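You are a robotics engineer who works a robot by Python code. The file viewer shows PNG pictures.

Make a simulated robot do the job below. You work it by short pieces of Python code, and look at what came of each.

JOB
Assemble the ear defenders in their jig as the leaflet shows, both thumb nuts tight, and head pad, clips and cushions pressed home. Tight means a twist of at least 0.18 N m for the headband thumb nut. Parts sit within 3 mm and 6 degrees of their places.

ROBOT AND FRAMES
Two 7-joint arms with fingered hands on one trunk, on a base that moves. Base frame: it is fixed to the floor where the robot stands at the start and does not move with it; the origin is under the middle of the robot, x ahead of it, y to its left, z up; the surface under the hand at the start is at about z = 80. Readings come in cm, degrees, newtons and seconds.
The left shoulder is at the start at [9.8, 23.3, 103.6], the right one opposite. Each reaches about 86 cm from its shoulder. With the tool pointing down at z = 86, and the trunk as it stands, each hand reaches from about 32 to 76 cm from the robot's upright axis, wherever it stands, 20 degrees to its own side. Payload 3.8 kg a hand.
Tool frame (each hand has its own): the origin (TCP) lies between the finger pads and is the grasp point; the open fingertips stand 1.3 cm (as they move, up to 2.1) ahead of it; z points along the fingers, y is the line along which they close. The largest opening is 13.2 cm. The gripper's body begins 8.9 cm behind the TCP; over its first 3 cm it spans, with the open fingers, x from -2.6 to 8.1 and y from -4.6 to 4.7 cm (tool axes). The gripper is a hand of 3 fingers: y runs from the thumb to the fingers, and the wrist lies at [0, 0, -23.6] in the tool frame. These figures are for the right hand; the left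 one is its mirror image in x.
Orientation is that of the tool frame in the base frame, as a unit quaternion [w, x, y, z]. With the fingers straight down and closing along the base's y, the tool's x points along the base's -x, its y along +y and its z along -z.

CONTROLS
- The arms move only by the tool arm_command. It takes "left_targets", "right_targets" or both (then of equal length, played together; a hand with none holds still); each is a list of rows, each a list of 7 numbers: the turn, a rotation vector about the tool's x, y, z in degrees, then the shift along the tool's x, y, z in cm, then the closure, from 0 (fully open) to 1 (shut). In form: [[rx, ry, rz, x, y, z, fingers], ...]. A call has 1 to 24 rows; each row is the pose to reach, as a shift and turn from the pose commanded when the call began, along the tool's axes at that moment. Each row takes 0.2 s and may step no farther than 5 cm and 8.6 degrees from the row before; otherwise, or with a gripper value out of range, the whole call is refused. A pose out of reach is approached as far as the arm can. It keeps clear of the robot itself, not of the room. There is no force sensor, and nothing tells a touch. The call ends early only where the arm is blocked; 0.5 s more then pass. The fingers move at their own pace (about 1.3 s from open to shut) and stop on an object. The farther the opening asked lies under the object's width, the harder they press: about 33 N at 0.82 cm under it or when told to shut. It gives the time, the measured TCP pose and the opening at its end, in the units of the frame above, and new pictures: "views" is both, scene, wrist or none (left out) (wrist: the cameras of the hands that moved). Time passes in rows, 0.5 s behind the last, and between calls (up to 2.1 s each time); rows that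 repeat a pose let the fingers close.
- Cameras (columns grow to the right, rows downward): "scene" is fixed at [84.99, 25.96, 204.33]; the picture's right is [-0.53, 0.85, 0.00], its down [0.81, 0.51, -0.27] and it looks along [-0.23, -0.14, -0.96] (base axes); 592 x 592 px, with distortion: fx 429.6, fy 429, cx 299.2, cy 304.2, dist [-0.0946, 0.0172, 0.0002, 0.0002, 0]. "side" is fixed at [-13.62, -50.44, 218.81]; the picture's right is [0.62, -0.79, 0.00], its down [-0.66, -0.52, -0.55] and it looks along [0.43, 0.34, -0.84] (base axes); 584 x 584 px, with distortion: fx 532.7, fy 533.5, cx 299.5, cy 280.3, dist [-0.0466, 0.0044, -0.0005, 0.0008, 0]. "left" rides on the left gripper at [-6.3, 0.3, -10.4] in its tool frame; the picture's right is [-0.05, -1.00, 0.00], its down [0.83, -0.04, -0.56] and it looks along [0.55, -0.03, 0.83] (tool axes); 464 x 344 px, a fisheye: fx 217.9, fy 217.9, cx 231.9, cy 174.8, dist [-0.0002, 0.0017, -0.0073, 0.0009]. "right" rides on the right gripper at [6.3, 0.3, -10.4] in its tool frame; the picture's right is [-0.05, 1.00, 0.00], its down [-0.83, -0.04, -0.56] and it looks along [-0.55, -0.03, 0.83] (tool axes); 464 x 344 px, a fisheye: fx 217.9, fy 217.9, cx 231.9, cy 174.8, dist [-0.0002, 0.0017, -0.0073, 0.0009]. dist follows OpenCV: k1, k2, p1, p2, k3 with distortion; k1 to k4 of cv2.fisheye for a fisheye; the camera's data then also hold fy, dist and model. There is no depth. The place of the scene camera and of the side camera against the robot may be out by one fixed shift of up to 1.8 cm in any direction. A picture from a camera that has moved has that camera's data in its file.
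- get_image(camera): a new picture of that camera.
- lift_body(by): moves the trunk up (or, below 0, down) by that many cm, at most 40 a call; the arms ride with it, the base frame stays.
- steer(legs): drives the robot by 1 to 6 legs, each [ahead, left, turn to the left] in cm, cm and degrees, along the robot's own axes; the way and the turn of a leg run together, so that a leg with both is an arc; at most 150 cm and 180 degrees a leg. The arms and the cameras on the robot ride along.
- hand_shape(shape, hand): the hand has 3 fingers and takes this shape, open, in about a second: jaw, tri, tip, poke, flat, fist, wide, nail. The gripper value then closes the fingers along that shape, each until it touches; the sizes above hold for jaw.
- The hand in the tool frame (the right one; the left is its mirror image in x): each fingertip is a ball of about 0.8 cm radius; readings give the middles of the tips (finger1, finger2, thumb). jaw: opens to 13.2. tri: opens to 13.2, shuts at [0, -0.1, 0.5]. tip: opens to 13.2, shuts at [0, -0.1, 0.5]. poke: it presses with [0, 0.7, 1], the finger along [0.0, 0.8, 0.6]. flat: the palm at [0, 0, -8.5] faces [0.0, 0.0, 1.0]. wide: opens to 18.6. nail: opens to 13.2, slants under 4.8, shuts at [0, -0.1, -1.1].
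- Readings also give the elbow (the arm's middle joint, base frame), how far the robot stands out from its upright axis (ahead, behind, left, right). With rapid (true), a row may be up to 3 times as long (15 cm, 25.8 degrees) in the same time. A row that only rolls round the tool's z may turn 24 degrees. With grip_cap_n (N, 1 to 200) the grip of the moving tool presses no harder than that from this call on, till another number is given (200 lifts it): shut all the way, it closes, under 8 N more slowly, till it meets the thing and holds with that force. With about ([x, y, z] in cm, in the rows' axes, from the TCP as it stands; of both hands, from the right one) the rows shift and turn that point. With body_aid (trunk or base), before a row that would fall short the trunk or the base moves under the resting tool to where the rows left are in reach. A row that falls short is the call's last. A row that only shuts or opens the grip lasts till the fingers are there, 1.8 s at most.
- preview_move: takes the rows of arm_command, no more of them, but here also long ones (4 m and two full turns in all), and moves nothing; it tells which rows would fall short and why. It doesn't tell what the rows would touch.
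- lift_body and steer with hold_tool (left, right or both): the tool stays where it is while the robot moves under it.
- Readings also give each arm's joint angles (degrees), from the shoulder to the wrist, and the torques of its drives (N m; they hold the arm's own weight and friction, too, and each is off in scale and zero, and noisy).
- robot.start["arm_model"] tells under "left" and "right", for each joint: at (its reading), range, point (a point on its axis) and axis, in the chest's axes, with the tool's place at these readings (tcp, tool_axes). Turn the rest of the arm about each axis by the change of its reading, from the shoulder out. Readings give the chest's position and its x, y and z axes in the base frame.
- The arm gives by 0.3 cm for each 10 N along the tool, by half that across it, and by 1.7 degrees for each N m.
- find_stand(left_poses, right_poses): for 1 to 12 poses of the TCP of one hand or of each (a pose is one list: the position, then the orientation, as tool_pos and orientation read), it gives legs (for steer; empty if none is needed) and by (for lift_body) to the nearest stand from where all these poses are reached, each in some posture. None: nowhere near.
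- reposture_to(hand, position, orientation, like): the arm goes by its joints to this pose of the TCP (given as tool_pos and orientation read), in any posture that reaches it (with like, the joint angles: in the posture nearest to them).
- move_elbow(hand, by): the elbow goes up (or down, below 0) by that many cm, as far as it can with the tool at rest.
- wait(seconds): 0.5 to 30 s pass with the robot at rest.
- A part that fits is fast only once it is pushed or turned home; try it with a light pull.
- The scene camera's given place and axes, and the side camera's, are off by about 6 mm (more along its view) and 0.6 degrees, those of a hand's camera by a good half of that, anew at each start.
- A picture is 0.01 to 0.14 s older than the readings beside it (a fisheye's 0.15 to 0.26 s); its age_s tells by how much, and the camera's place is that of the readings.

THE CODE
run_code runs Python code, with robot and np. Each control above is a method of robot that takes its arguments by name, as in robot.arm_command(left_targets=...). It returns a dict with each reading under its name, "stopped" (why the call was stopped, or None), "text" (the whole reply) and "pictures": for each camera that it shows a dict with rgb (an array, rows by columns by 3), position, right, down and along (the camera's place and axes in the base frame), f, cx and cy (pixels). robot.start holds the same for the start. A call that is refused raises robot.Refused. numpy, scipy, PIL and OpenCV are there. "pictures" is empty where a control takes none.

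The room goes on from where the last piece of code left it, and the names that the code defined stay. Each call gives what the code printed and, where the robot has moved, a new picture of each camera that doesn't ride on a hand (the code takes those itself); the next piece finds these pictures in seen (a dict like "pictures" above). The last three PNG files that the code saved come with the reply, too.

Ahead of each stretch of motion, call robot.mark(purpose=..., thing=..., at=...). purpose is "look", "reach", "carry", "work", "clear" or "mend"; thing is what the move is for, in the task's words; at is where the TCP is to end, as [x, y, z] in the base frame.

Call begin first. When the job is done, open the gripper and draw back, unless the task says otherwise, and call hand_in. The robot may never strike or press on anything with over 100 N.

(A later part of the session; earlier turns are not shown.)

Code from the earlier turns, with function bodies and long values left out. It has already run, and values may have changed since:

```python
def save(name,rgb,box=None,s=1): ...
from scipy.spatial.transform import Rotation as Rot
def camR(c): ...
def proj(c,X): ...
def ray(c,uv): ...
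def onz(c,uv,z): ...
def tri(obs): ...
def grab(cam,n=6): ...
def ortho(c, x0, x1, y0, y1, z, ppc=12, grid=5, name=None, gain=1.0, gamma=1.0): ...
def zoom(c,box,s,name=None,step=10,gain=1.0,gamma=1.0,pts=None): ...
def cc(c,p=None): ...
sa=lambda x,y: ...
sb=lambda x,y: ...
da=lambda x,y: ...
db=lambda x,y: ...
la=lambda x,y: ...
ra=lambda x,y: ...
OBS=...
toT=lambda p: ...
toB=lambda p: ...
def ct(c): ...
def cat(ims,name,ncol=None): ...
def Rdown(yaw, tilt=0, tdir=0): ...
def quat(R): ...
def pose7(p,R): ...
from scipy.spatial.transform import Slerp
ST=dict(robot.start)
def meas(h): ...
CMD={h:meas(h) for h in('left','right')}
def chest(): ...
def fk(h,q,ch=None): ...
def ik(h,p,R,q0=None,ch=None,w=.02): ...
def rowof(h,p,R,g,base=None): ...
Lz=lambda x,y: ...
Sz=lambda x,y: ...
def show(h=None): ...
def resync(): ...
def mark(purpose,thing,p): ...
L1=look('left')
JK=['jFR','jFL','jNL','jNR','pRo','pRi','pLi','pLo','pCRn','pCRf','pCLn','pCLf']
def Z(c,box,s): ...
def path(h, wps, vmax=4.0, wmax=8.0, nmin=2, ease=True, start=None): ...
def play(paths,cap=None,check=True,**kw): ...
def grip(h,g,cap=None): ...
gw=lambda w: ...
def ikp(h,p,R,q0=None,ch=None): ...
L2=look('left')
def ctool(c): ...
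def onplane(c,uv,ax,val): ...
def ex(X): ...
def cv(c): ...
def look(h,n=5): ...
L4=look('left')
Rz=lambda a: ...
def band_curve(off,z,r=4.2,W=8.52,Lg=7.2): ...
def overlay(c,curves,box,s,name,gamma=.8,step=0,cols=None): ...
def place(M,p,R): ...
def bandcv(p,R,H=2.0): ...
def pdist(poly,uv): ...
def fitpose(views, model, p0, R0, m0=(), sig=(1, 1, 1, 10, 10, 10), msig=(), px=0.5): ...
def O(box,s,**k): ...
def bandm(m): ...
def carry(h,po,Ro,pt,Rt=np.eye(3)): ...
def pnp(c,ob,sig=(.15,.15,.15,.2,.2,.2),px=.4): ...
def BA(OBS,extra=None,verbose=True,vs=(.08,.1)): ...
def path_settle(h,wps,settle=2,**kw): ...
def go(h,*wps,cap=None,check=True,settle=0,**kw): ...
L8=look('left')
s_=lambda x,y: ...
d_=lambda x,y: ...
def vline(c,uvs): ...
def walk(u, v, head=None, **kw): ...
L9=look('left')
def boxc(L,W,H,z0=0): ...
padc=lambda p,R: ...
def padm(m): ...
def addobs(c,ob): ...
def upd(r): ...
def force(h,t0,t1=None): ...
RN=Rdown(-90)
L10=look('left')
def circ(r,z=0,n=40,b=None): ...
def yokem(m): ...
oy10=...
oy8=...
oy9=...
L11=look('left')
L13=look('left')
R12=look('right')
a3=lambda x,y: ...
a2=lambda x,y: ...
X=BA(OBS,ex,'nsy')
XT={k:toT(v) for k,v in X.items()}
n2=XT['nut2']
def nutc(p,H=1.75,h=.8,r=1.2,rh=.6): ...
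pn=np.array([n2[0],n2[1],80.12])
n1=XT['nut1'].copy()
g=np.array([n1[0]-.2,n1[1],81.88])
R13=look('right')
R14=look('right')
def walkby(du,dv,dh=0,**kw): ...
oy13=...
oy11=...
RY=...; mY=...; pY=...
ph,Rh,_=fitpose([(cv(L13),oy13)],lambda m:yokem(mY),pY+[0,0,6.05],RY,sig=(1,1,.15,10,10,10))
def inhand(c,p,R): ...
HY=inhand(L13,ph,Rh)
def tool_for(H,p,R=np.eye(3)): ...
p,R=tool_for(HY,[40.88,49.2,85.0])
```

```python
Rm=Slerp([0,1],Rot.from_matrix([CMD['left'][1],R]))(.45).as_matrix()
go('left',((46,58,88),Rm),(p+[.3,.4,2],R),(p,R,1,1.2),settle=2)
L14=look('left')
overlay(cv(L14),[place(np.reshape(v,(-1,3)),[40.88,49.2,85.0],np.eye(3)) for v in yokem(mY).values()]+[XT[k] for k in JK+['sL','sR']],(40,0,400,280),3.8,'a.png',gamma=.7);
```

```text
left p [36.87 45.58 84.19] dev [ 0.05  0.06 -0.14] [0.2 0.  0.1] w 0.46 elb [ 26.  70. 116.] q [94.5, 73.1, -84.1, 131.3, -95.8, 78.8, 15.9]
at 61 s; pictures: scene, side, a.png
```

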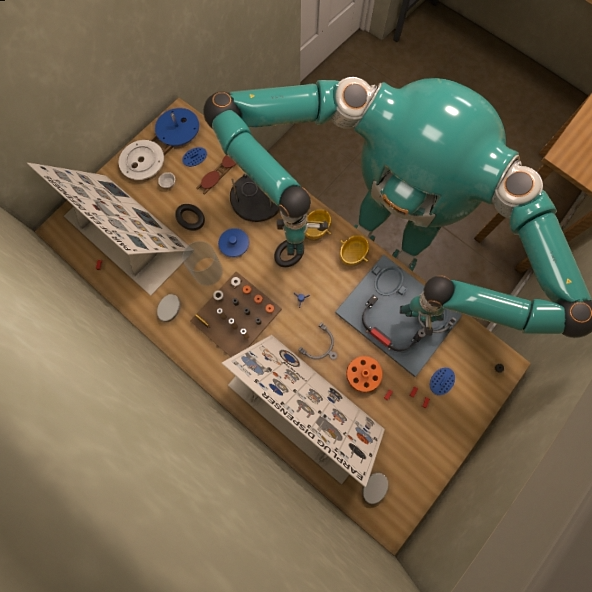

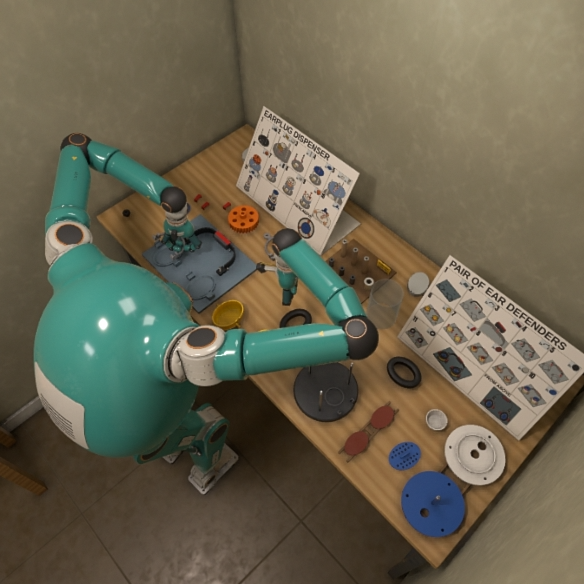

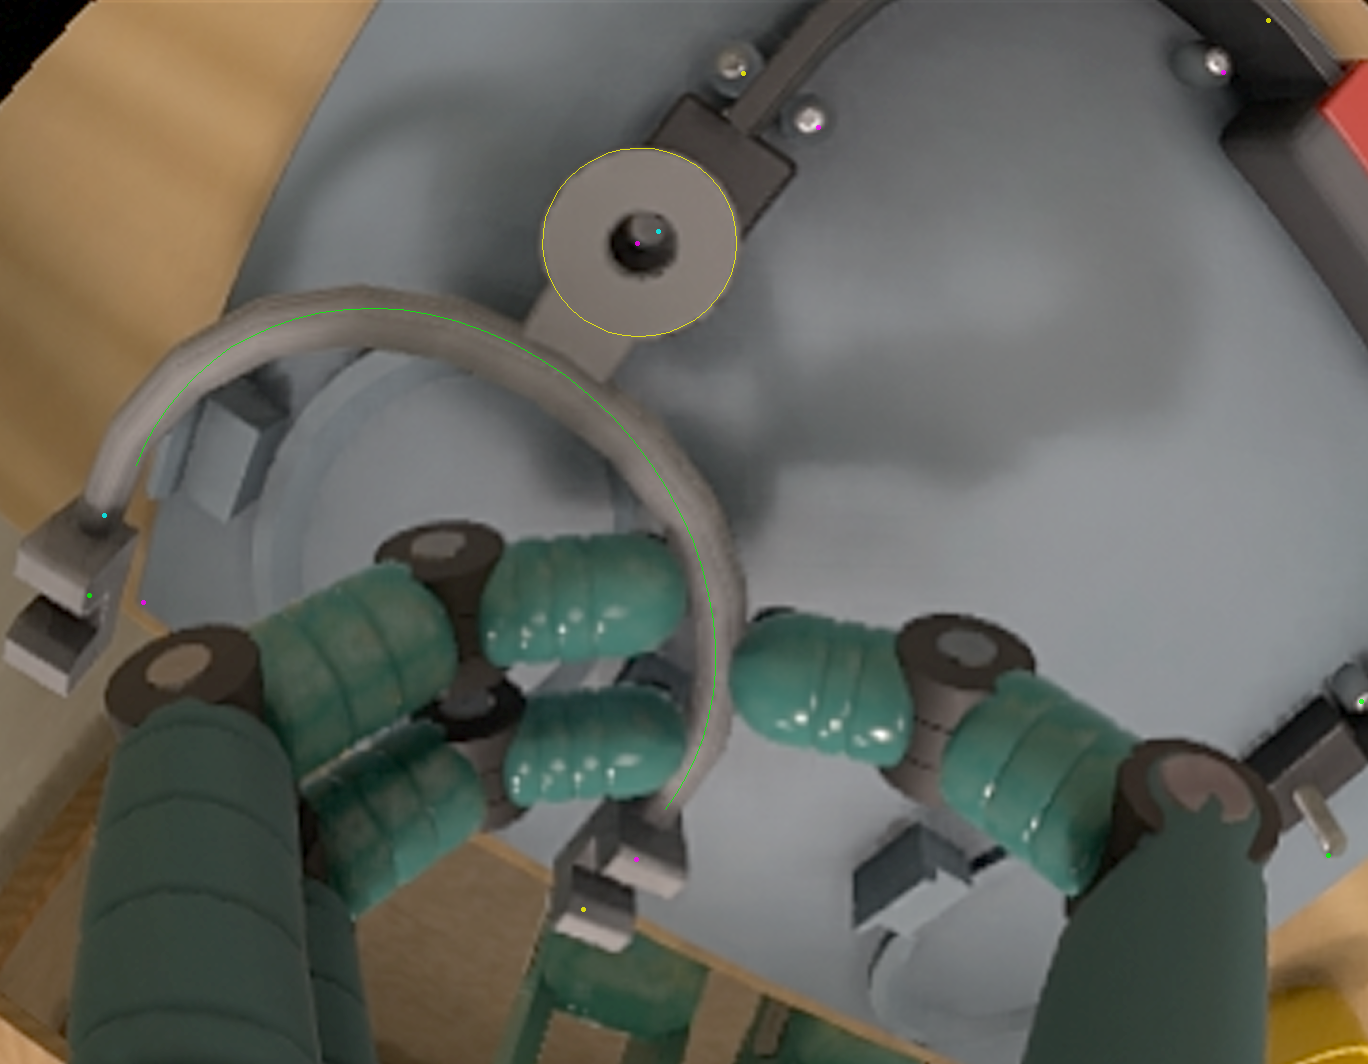

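```python
cat([zoom(L10,(100,95,145,140),11,step=5,gamma=.6),zoom(L11,(45,125,90,175),11,step=5,gamma=.6),zoom(L14,(38,128,83,185),11,step=5,gamma=.6),
zoom(L10,(198,142,243,187),11,step=5,gamma=.6),zoom(L11,(180,200,225,250),11,step=5,gamma=.6),zoom(L14,(180,205,225,255),11,step=5,gamma=.6)],'a.png',3)
zoom(L14,(180,0,270,95),10,'b.png',gamma=.55);
```

```text
at 61 s; pictures: a.png, b.png
```

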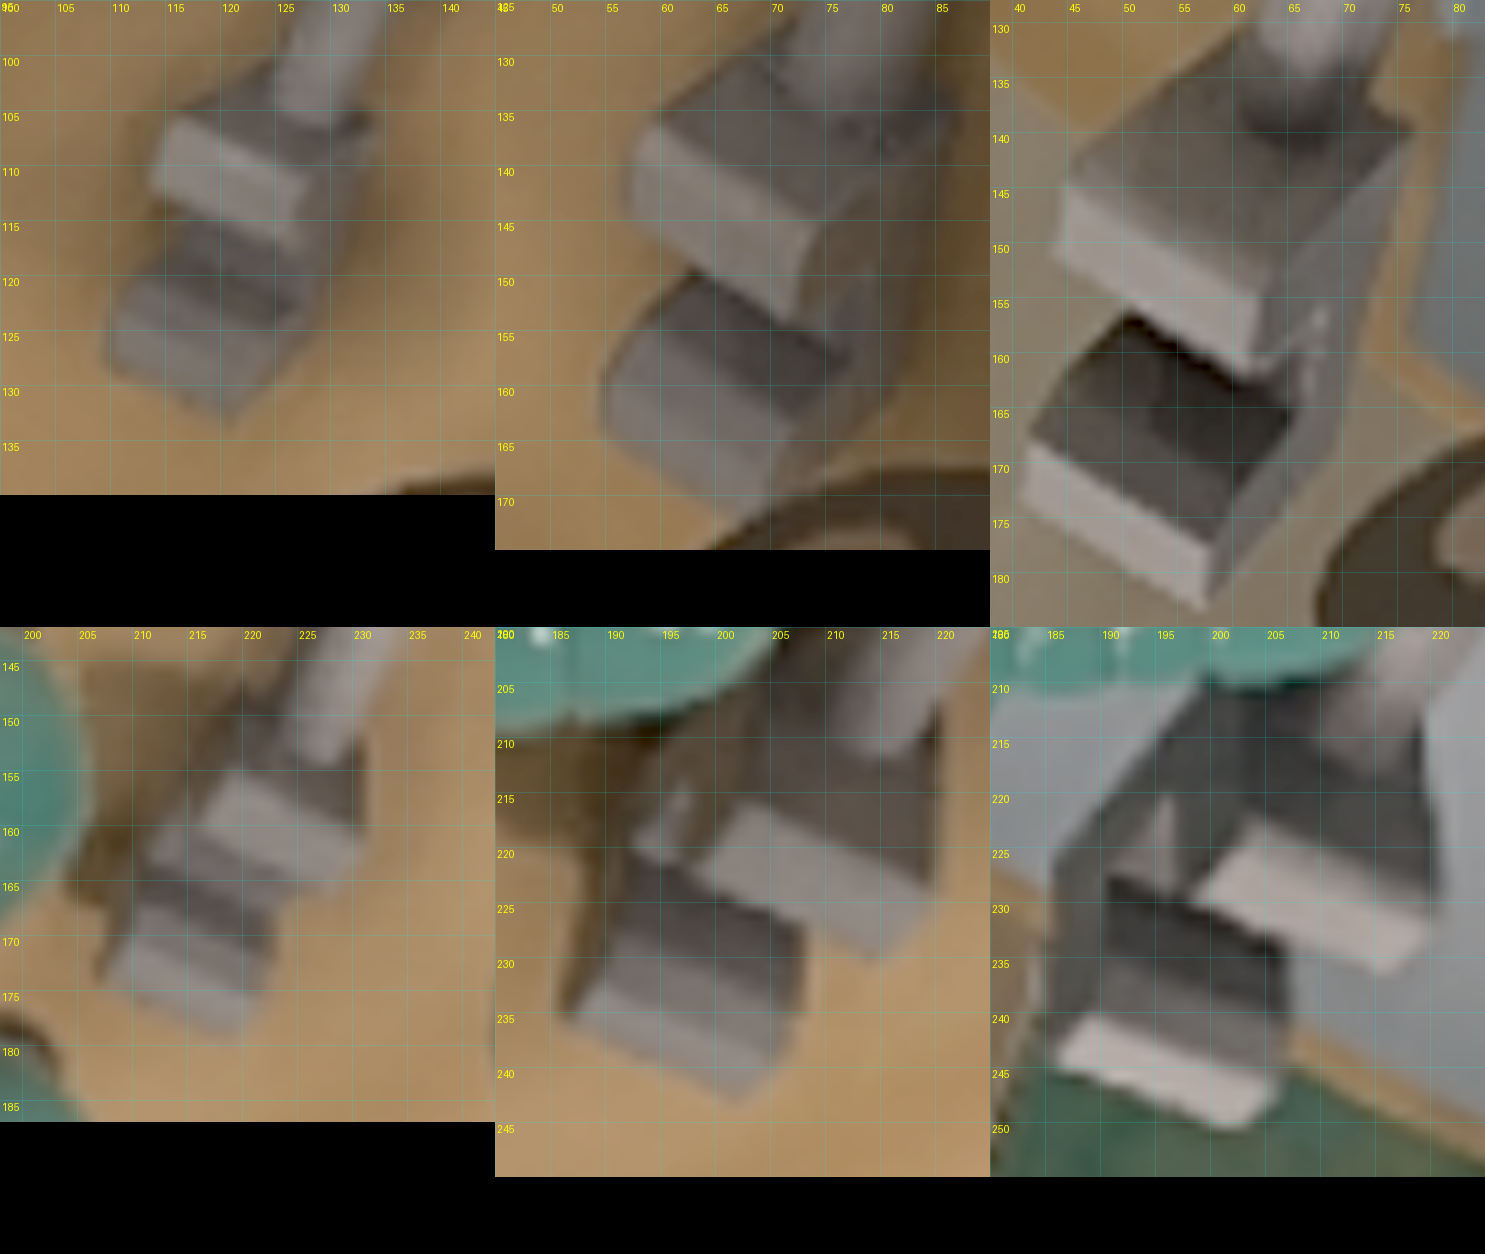

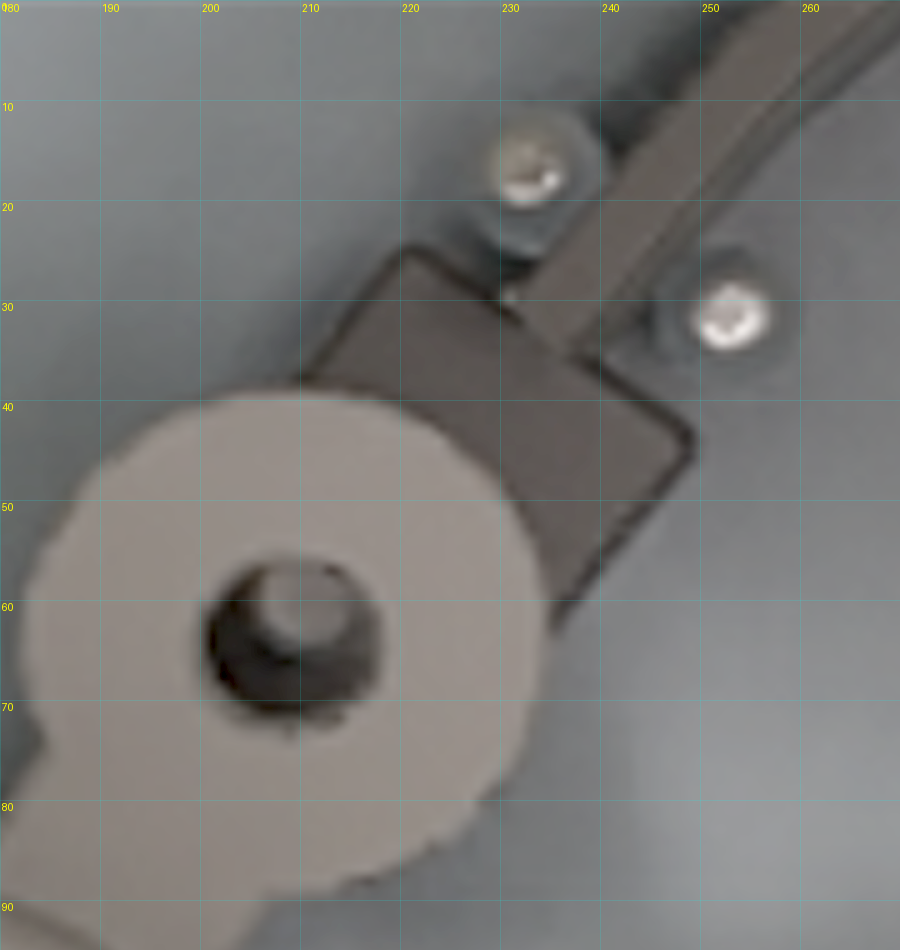

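```python
def yokem(m):
    c,a,b,zw,ze,re,xa,xb,xd,bi,bo,zp=m; t=np.linspace(-1.45,1.45,40)
    M=dict(w=np.c_[-c+a*np.cos(t),b*np.sin(t),np.full(40,zw)],e=[0,0,ze],er=circ(re,ze))
    for s,n in((1,'p'),(-1,'m')):
        for x,k in((xa,'a'),(xb,'b'),(xd,'d')):
            M[n+k+'i']=[-x,s*bi,zp];M[n+k+'o']=[-x,s*bo,zp]
    return M
keep=lambda o:[x for x in o if x[0] in('w','e','er')]
oy10=keep(oy10)+O((100,95),11,pao=[(178,115)],pai=[(312,175)],pbo=[(148,183)],pbi=[(295,247)],pdo=[(105,365)],pdi=[(232,425)])+O((198,142-57),11,mai=[(237,768)],mao=[(366,825)],mbi=[(200,828)],mbo=[(333,897)],mdi=[(105,992)],mdo=[(240,1042)])
oy11=keep(oy11)+O((0,125),11,pao=[(650,122)],pai=[(820,220)],pbo=[(625,215)],pbi=[(792,322)],pdo=[(600,428)])+O((135,200-57),11,mai=[(742,800)],mao=[(938,892)],mbi=[(692,868)],mbo=[(880,965)],mdi=[(568,1020)],mdo=[(742,1107)])
oy14=O((40,0),3.8,w=[(105,495),(140,410),(220,345),(360,322),(500,360),(600,420),(680,510),(720,640),(700,760)])+O((180,0),10,e=[(291,642)],er=[(291,390),(547,630),(20,630),(460,835),(110,462)])+O((38-90,128),11,pao=[(1065,185)],pai=[(1263,290)],pbo=[(1053,255)],pbi=[(1250,378)],pdo=[(1018,497)],pdi=[(1203,610)])+O((90,205-57),11,mai=[(1247,818)],mao=[(1440,905)],mbi=[(1195,900)],mbo=[(1388,975)],mdi=[(1055,1063)],mdo=[(1237,1132)])
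m0=np.r_[mY[:6],6.8,7.3,9.0,4.2,5.3,1.3]
pY,RY,mY=fitpose([(cv(L10),oy10),(cv(L8),keep(oy8)),(cv(L9),keep(oy9)),(cv(L11),oy11)],yokem,np.array([67.3,62,80.1]),Rz(285.5),m0,(1,1,.03,.3,.3,5),[.5,.5,.5,.1,.1,.2]+[.5]*6)
c14=pnp(L14,O((180,0),10,pLo=[(528,172)],pLi=[(731,316)])+O((40,0),3.8,pCLn=[(1217,63)],jNL=[(138,598)],sR=[(1333,842)]))
ph,Rh,_=fitpose([(c14,oy14)],lambda m:yokem(mY),np.array([40.88,49.2,85.0]),np.eye(3))
print('stud',[onz(c14,(180+305/10,604/10),z).round(2) for z in(84.1,84.3)])
overlay(c14,[place(np.reshape(v,(-1,3)),ph,Rh) for v in yokem(mY).values()],(40,0,300,280),3.8,'a.png',gamma=.7);
```

```text
p [67.35 61.99 80.1 ] rot [ 0. -0. -0.] m [7.11 5.36 4.87 0.37 0.49 1.05 6.99 7.63 9.26 4.26 5.48 0.82] sd [0.01 0.02 0.03 0.28 0.18 0.1  0.17 0.17 0.05 0.06 0.08 0.02 0.05 0.05
 0.06 0.03 0.03 0.07] rms 0.89
pnp shift [-0.04 -0.14  0.02] [-0.09  0.05  0.18] res [ 0.5  0.1  0.1 -0.5 -0.3 -0.3  0.3  0.3 -1.5  1.6]
p [40.83 49.05 85.26] rot [8.1 5.8 0.4] m [] sd [0.02 0.01 0.07 0.2  0.55 0.12] rms 1.15
stud [array([40.83, 49.17, 84.1 ]), array([40.85, 49.15, 84.3 ])]
at 61 s; pictures: a.png
```

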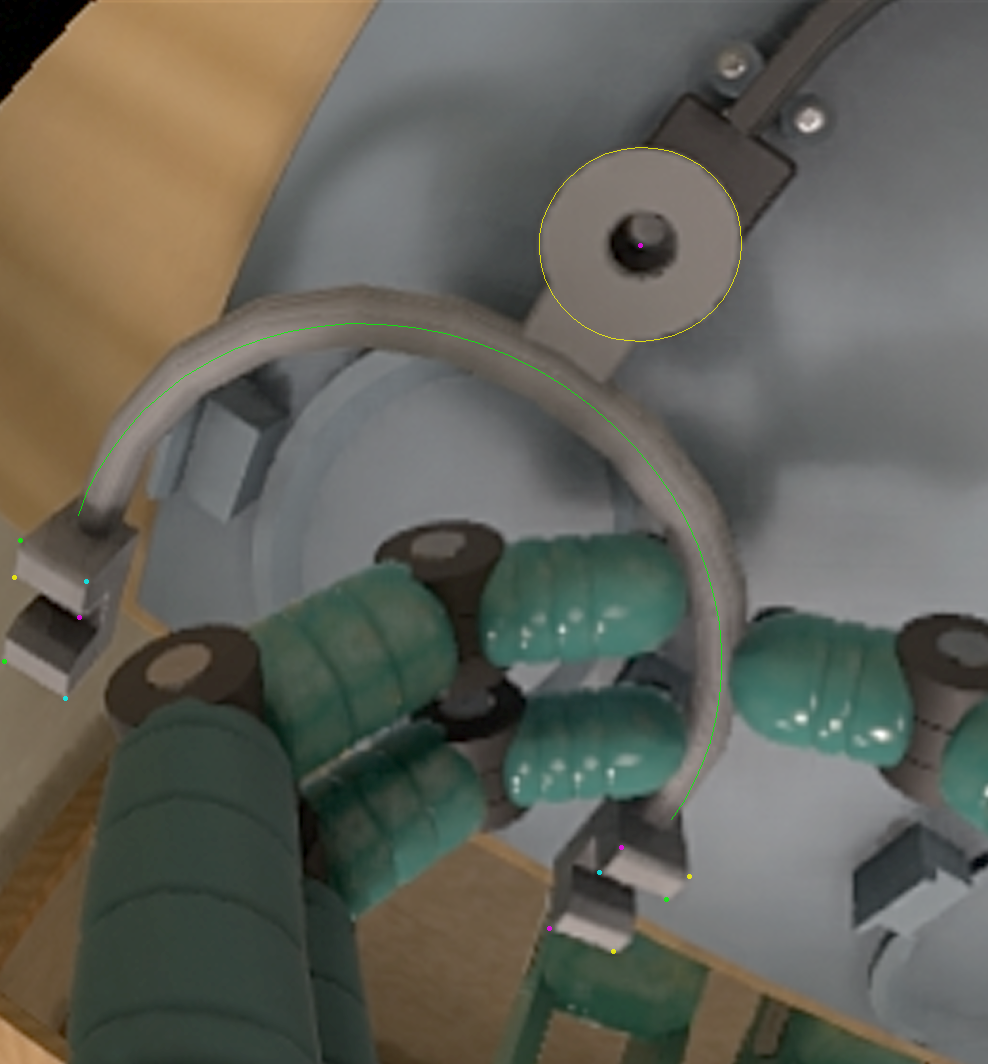

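```python
p,R=carry('left',ph,Rh,[40.84,49.16,84.55])
go('left',(p,R,1,.5),settle=2,wmax=4)
L15=look('left')
zoom(L15,(30,0,300,280),4,'a.png',gamma=.6);
```

```text
left p [36.93 45.57 83.77] dev [0.04 0.03 0.06] [-0.3 -0.2  0.1] w 0.44 elb [ 22.  73. 116.] q [89.6, 80.2, -82.6, 135.3, -100.9, 68.4, 13.2]
at 63 s; pictures: scene, side, a.png
```

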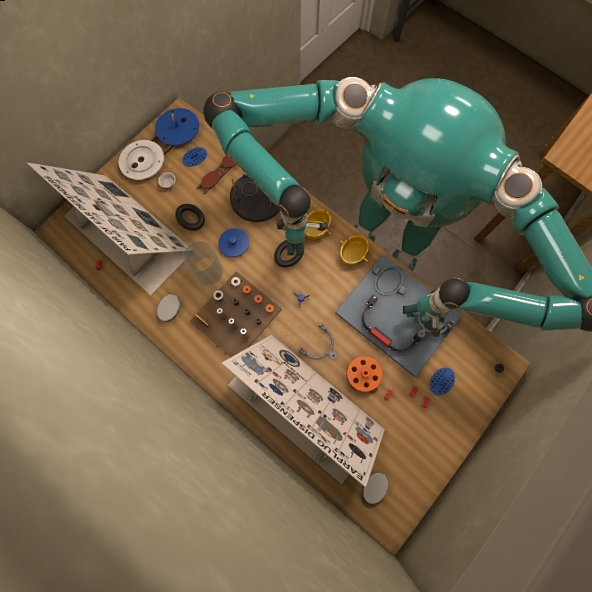

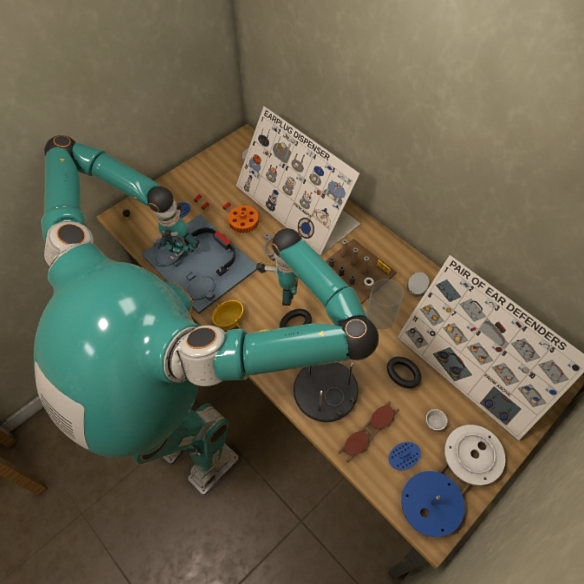

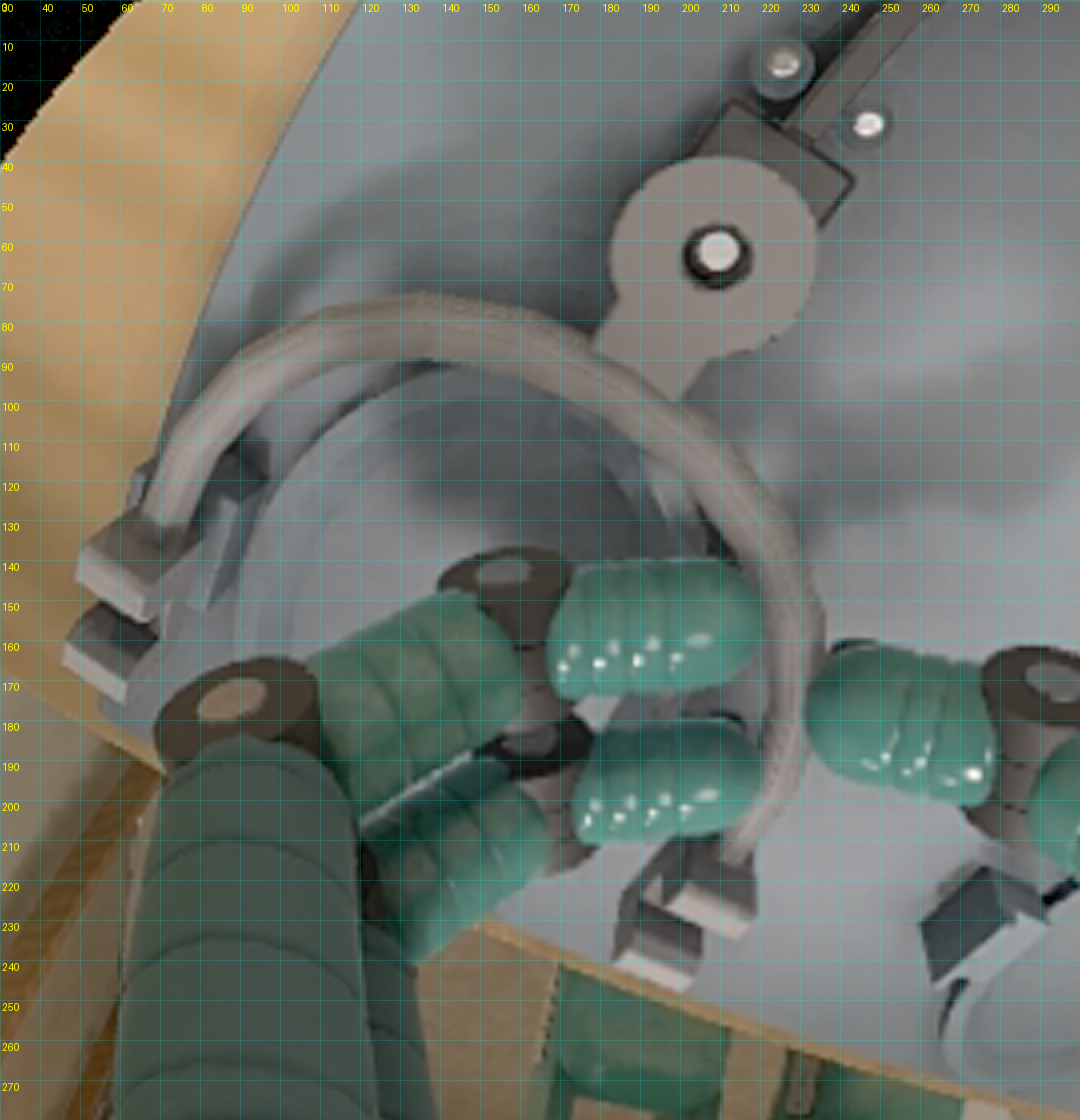

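```python
oy15=O((30,0),4,w=[(168,500),(205,420),(290,355),(430,326),(560,358),(670,420),(750,510),(797,640),(775,770)],e=[(717,256)],er=[(717,156),(819,255),(610,255)],pao=[(84,551)],pai=[(150,592)],pbo=[(77,578)],pbi=[(143,621)],pdo=[(63,661)],pdi=[(125,703)],mai=[(686,885)],mao=[(757,917)],mbi=[(668,911)],mbo=[(738,939)],mdi=[(613,966)],mdo=[(683,992)])
c15=pnp(L15,O((30,0),4,pLo=[(783,63)],pLi=[(869,124)],jNL=[(97,712)]))
ph,Rh,_=fitpose([(c15,oy15)],lambda m:yokem(mY),np.array([40.88,49.2,84.6]),np.eye(3))
st=onz(c15,(30+717/4,251/4),84.2); print('stud',st.round(2))
yaw=Rot.from_matrix(Rh).as_rotvec(degrees=True)
Rt=Rot.from_rotvec([yaw[0]*.5,yaw[1]*.5,0],degrees=True).as_matrix()
p,R=carry('left',ph,Rh,[st[0],st[1],83.6],Rt)
t0=ST['left_joint torques']
go('left',(p,R,1,.5),(p+[0,0,-1.35],R,1,.6),settle=2,wmax=3)
print(force('left',t0).round(1))
L16=look('left')
zoom(L16,(30,0,300,280),4,'a.png',gamma=.6);
```

```text
pnp shift [-0.1  -0.17 -0.18] [-0.04  0.07 -0.07] res [ 0.2  0.3 -0.2 -0.3  0.1  0.1]
p [40.86 49.12 84.11] rot [-2.4 -0.9 -0.2] m [] sd [0.02 0.02 0.09 0.21 0.64 0.13] rms 1.05
stud [40.86 49.13 84.2 ]
left p [36.98 45.52 82.1 ] dev [ 0.08 -0.02  0.29] [-0.  -0.3  0.2] w 0.52 elb [ 24.  72. 115.] q [88.6, 77.8, -85.1, 133.8, -104.2, 67.9, 14.5]
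[-0.3 -0.3  6.3]
at 64 s; pictures: scene, side, a.png
```

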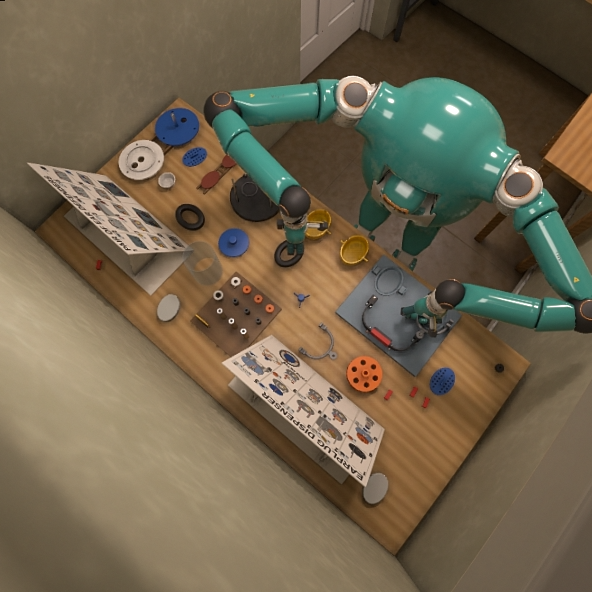

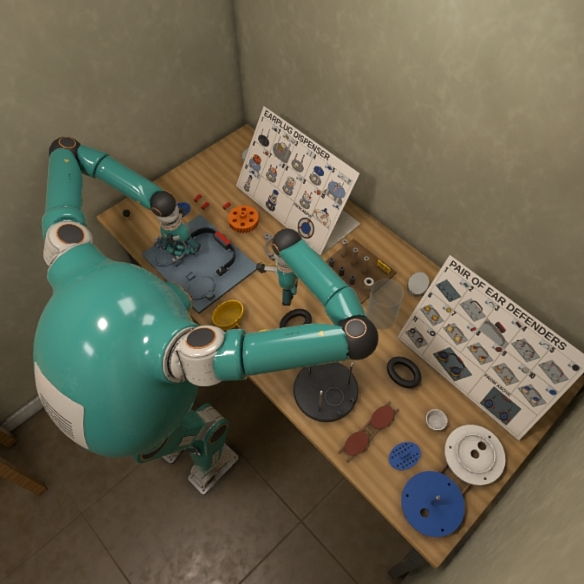

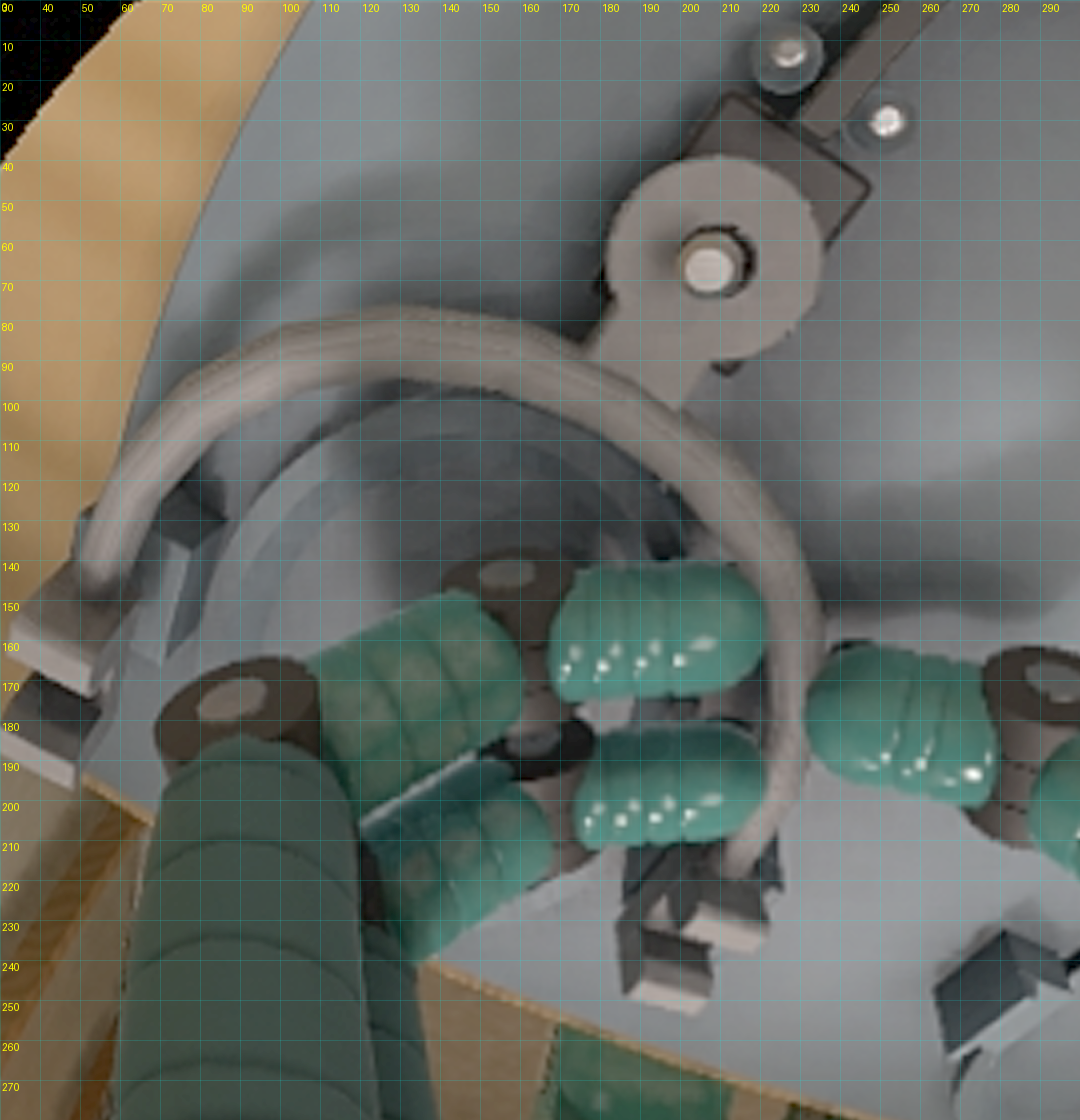

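```python
oy16=O((30,0),4,w=[(105,555),(155,455),(260,370),(400,342),(550,368),(670,428),(750,515),(797,640),(778,780)],e=[(716,261)],er=[(716,156),(823,258),(607,258)],pao=[(18,618)],pai=[(99,672)],pbo=[(8,643)],pbi=[(89,699)],pdi=[(73,790)],mai=[(700,900)],mao=[(769,927)],mbi=[(681,923)],mbo=[(753,951)],mdi=[(627,990)],mdo=[(696,1014)])
c16=pnp(L16,O((30,0),4,pLo=[(789,52)],pLi=[(887,121)],jNL=[(83,775)]))
ph,Rh,_=fitpose([(c16,oy16)],lambda m:yokem(mY),np.array([40.88,49.2,82.6]),np.eye(3))
print(place([[-8.1,4.87,0],[-8.1,-4.87,0]],ph,Rh))
D5=look('side',10); R15=look('right')
zoom(D5,(140,215,220,280),14,'a.png',gamma=.6); zoom(R15,(0,0,464,344),2.6,'b.png',gamma=.7,step=0)
# the jig's rests, from earlier views
cat([ortho(cv(c),28,38,41,57,82.2,44,1,gamma=.7) for c in (L1,L8,L9,L14)],'c.png',2)
```

```text
pnp shift [-0.08 -0.01  0.01] [-0.06 -0.48  1.53] res [-0.   0.9  0.1 -0.2 -0.4 -0.2]
p [40.9  49.26 82.87] rot [ 7.5  5.1 -1.1] m [] sd [0.02 0.02 0.1  0.33 0.8  0.18] rms 1.44
[[32.95478881 54.18545514 84.2345592 ]
 [32.72005332 44.53121541 82.96642888]]
at 64 s; pictures: a.png, b.png, c.png
```

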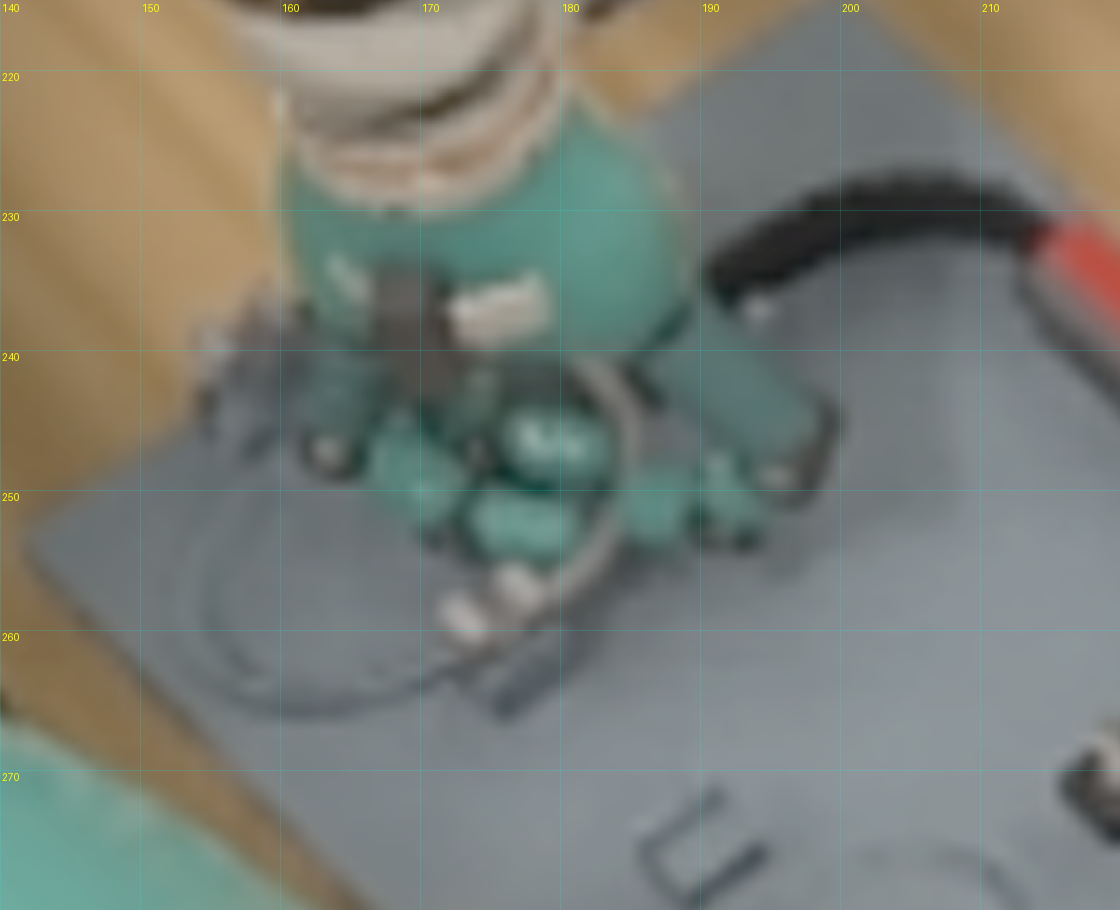

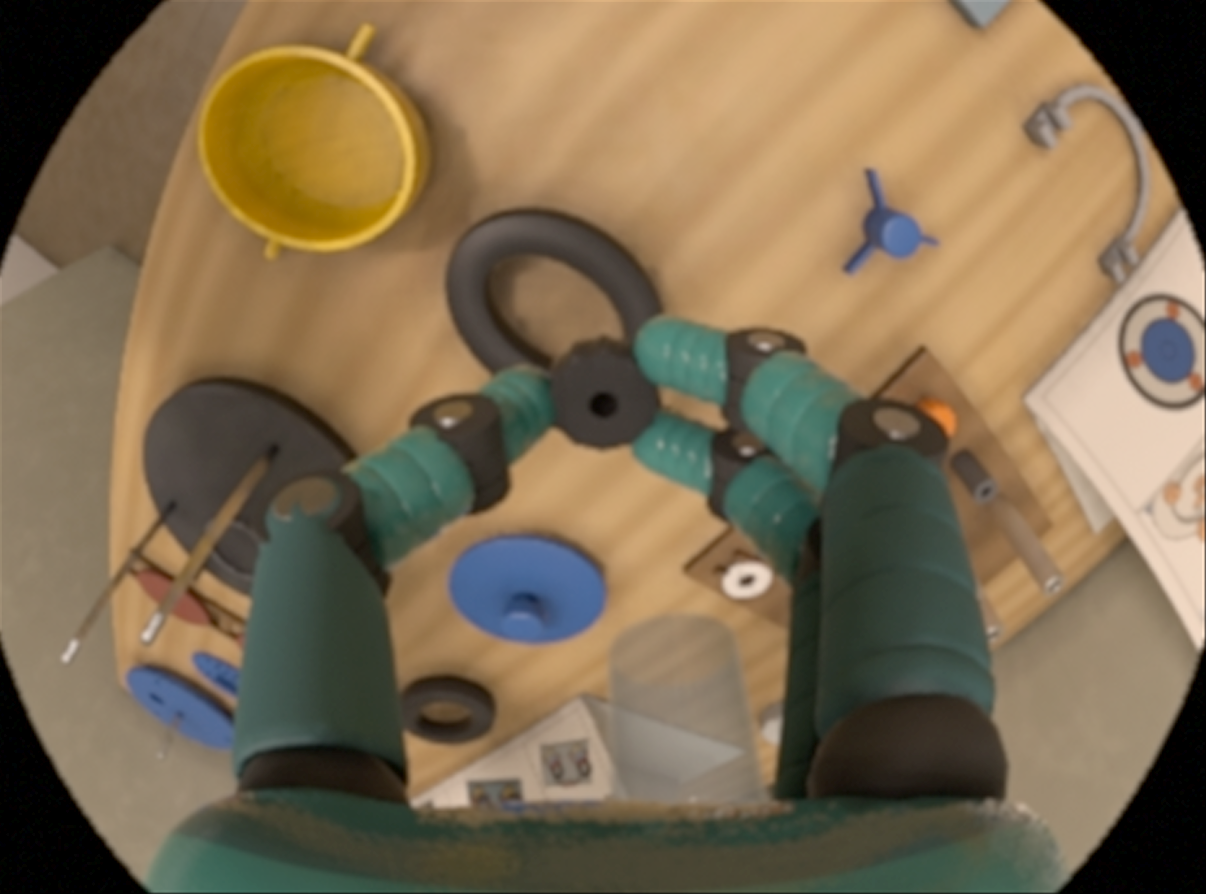

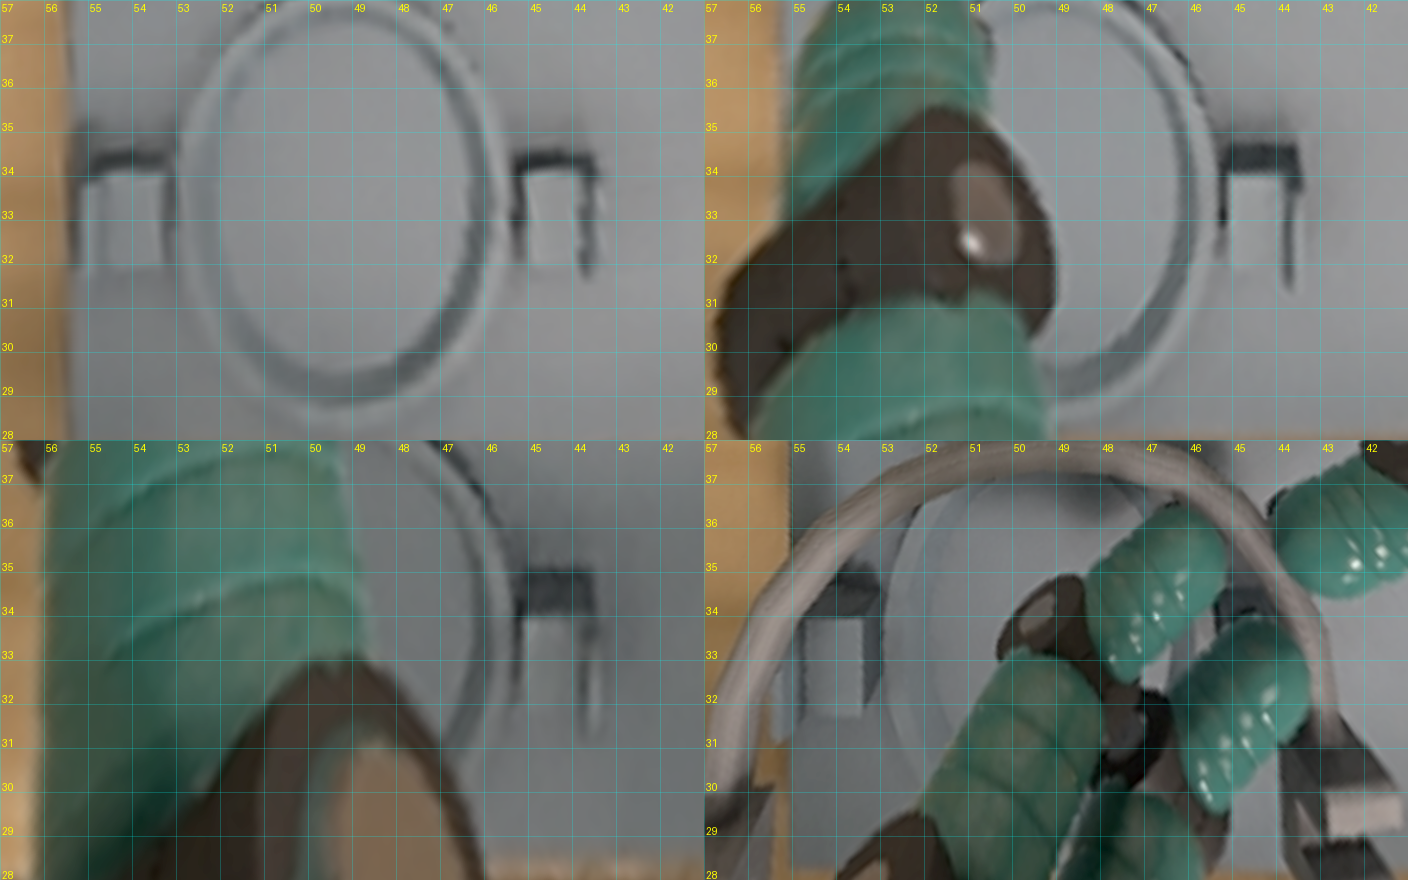

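```python
mark('clear','left yoke',(37,45.5,86))
p,R=CMD['left']
go('left',(p+[0,0,.3],R,1,.3),nmin=1,ease=False)
grip('left',gw(1.9))
go('left',(p+[0,0,2],R,None,1.2),(p+[0,0,5],R,None,2),settle=2)
L17=look('left')
overlay(cv(L17),[place(np.reshape(v,(-1,3)),[40.86,49.17,82.15],np.eye(3)) for v in yokem(mY).values()]+[XT[k] for k in JK],(30,0,330,280),4,'a.png',gamma=.7);
```

```text
left p [36.94 45.57 82.2 ] dev [0.05 0.02 0.09] [-0.  -0.2  0.2] w 0.47 elb [ 23.  72. 115.] q [88.7, 77.8, -85.0, 133.9, -103.9, 68.1, 14.5]
left p [36.93 45.59 82.17] dev [0.03 0.04 0.06] [-0.  -0.2  0.2] w 1.78 elb [ 23.  72. 115.] q [88.6, 77.8, -85.0, 133.9, -104.0, 68.0, 14.5]
  tips [[-1.21, 1.74, -1.13], [1.16, 1.74, -1.11], [0.11, -1.84, -1.22]]
left p [36.89 45.48 86.72] dev [-0.   -0.07 -0.09] [-0.  -0.2  0.2] w 1.82 elb [ 22.  73. 118.] q [93.2, 81.1, -80.9, 136.1, -95.9, 71.8, 12.9]
at 67 s; pictures: scene, side, a.png
```

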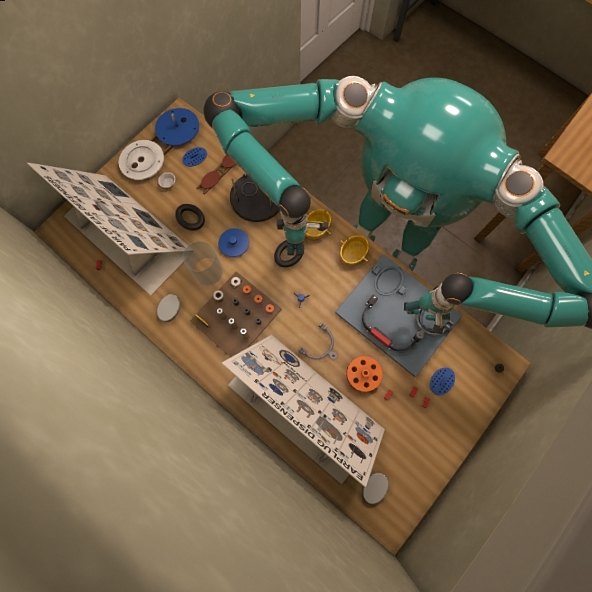

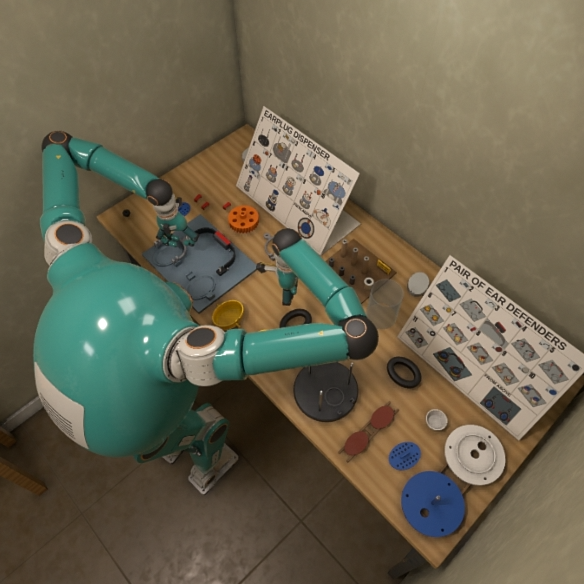

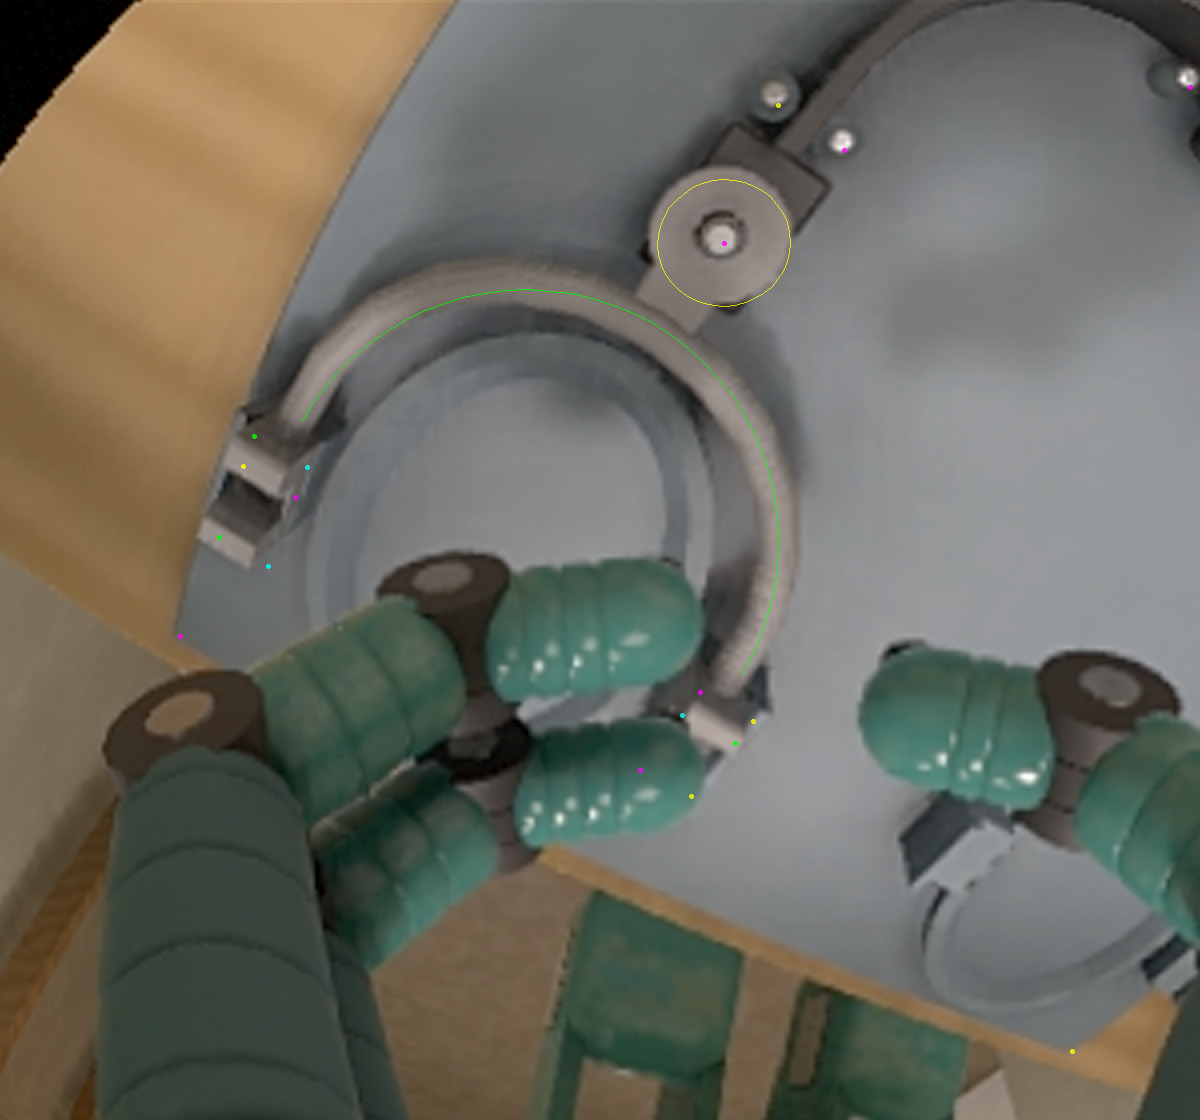

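```python
c17=pnp(L17,O((30,0),4,pLo=[(774,94)],pLi=[(842,141)],jNL=[(174,632)],pCLn=[(1186,77)],jNR=[(1074,1046)]))
oy17=O((30,0),4,w=[(293,410),(330,355),(410,303),(520,284),(630,308),(720,375),(770,460),(780,560),(760,635),(735,680)],e=[(720,234)],er=[(720,164),(791,236),(649,236)],pao=[(237,433)],pai=[(290,468)],pbo=[(226,460)],pbi=[(278,494)],pdo=[(200,535)],pdi=[(250,567)],mai=[(700,702)],mao=[(752,731)],mbo=[(734,753)])
ph,Rh,_=fitpose([(c17,oy17)],lambda m:yokem(mY),np.array([40.88,49.2,82.6]),np.eye(3))
print(place([[-8.1,4.87,0],[-8.1,-4.87,0]],ph,Rh))
D5=look('side',12);S5=look('scene',12)
cat([overlay(ct(D5),[place(np.reshape(v,(-1,3)),[40.86,49.17,82.15],np.eye(3)) for v in yokem(mY).values()],(145,225,205,275),14,None,gamma=.6),zoom(D5,(145,225,205,275),14,gamma=.6,step=0)],'a.png')
zoom(L17,(180,20,250,95),12,'b.png',gamma=.6,step=0)
zoom(L17,(70,90,130,150),14,'c.png',gamma=.6,step=0);
```

```text
pnp shift [-0.13 -0.1  -0.01] [-0.07  0.15  0.19] res [ 0.1  0.3 -0.3 -0.2  0.5 -0.   0.3 -0.1 -0.3  0.2]
p [40.92 49.17 82.81] rot [-0.8 -0.8 -0.2] m [] sd [0.02 0.02 0.16 0.39 1.24 0.17] rms 0.54
[[32.83818932 54.06195676 82.62170956]
 [32.809464   44.32289461 82.75378209]]
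at 67 s; pictures: a.png, b.png, c.png
```

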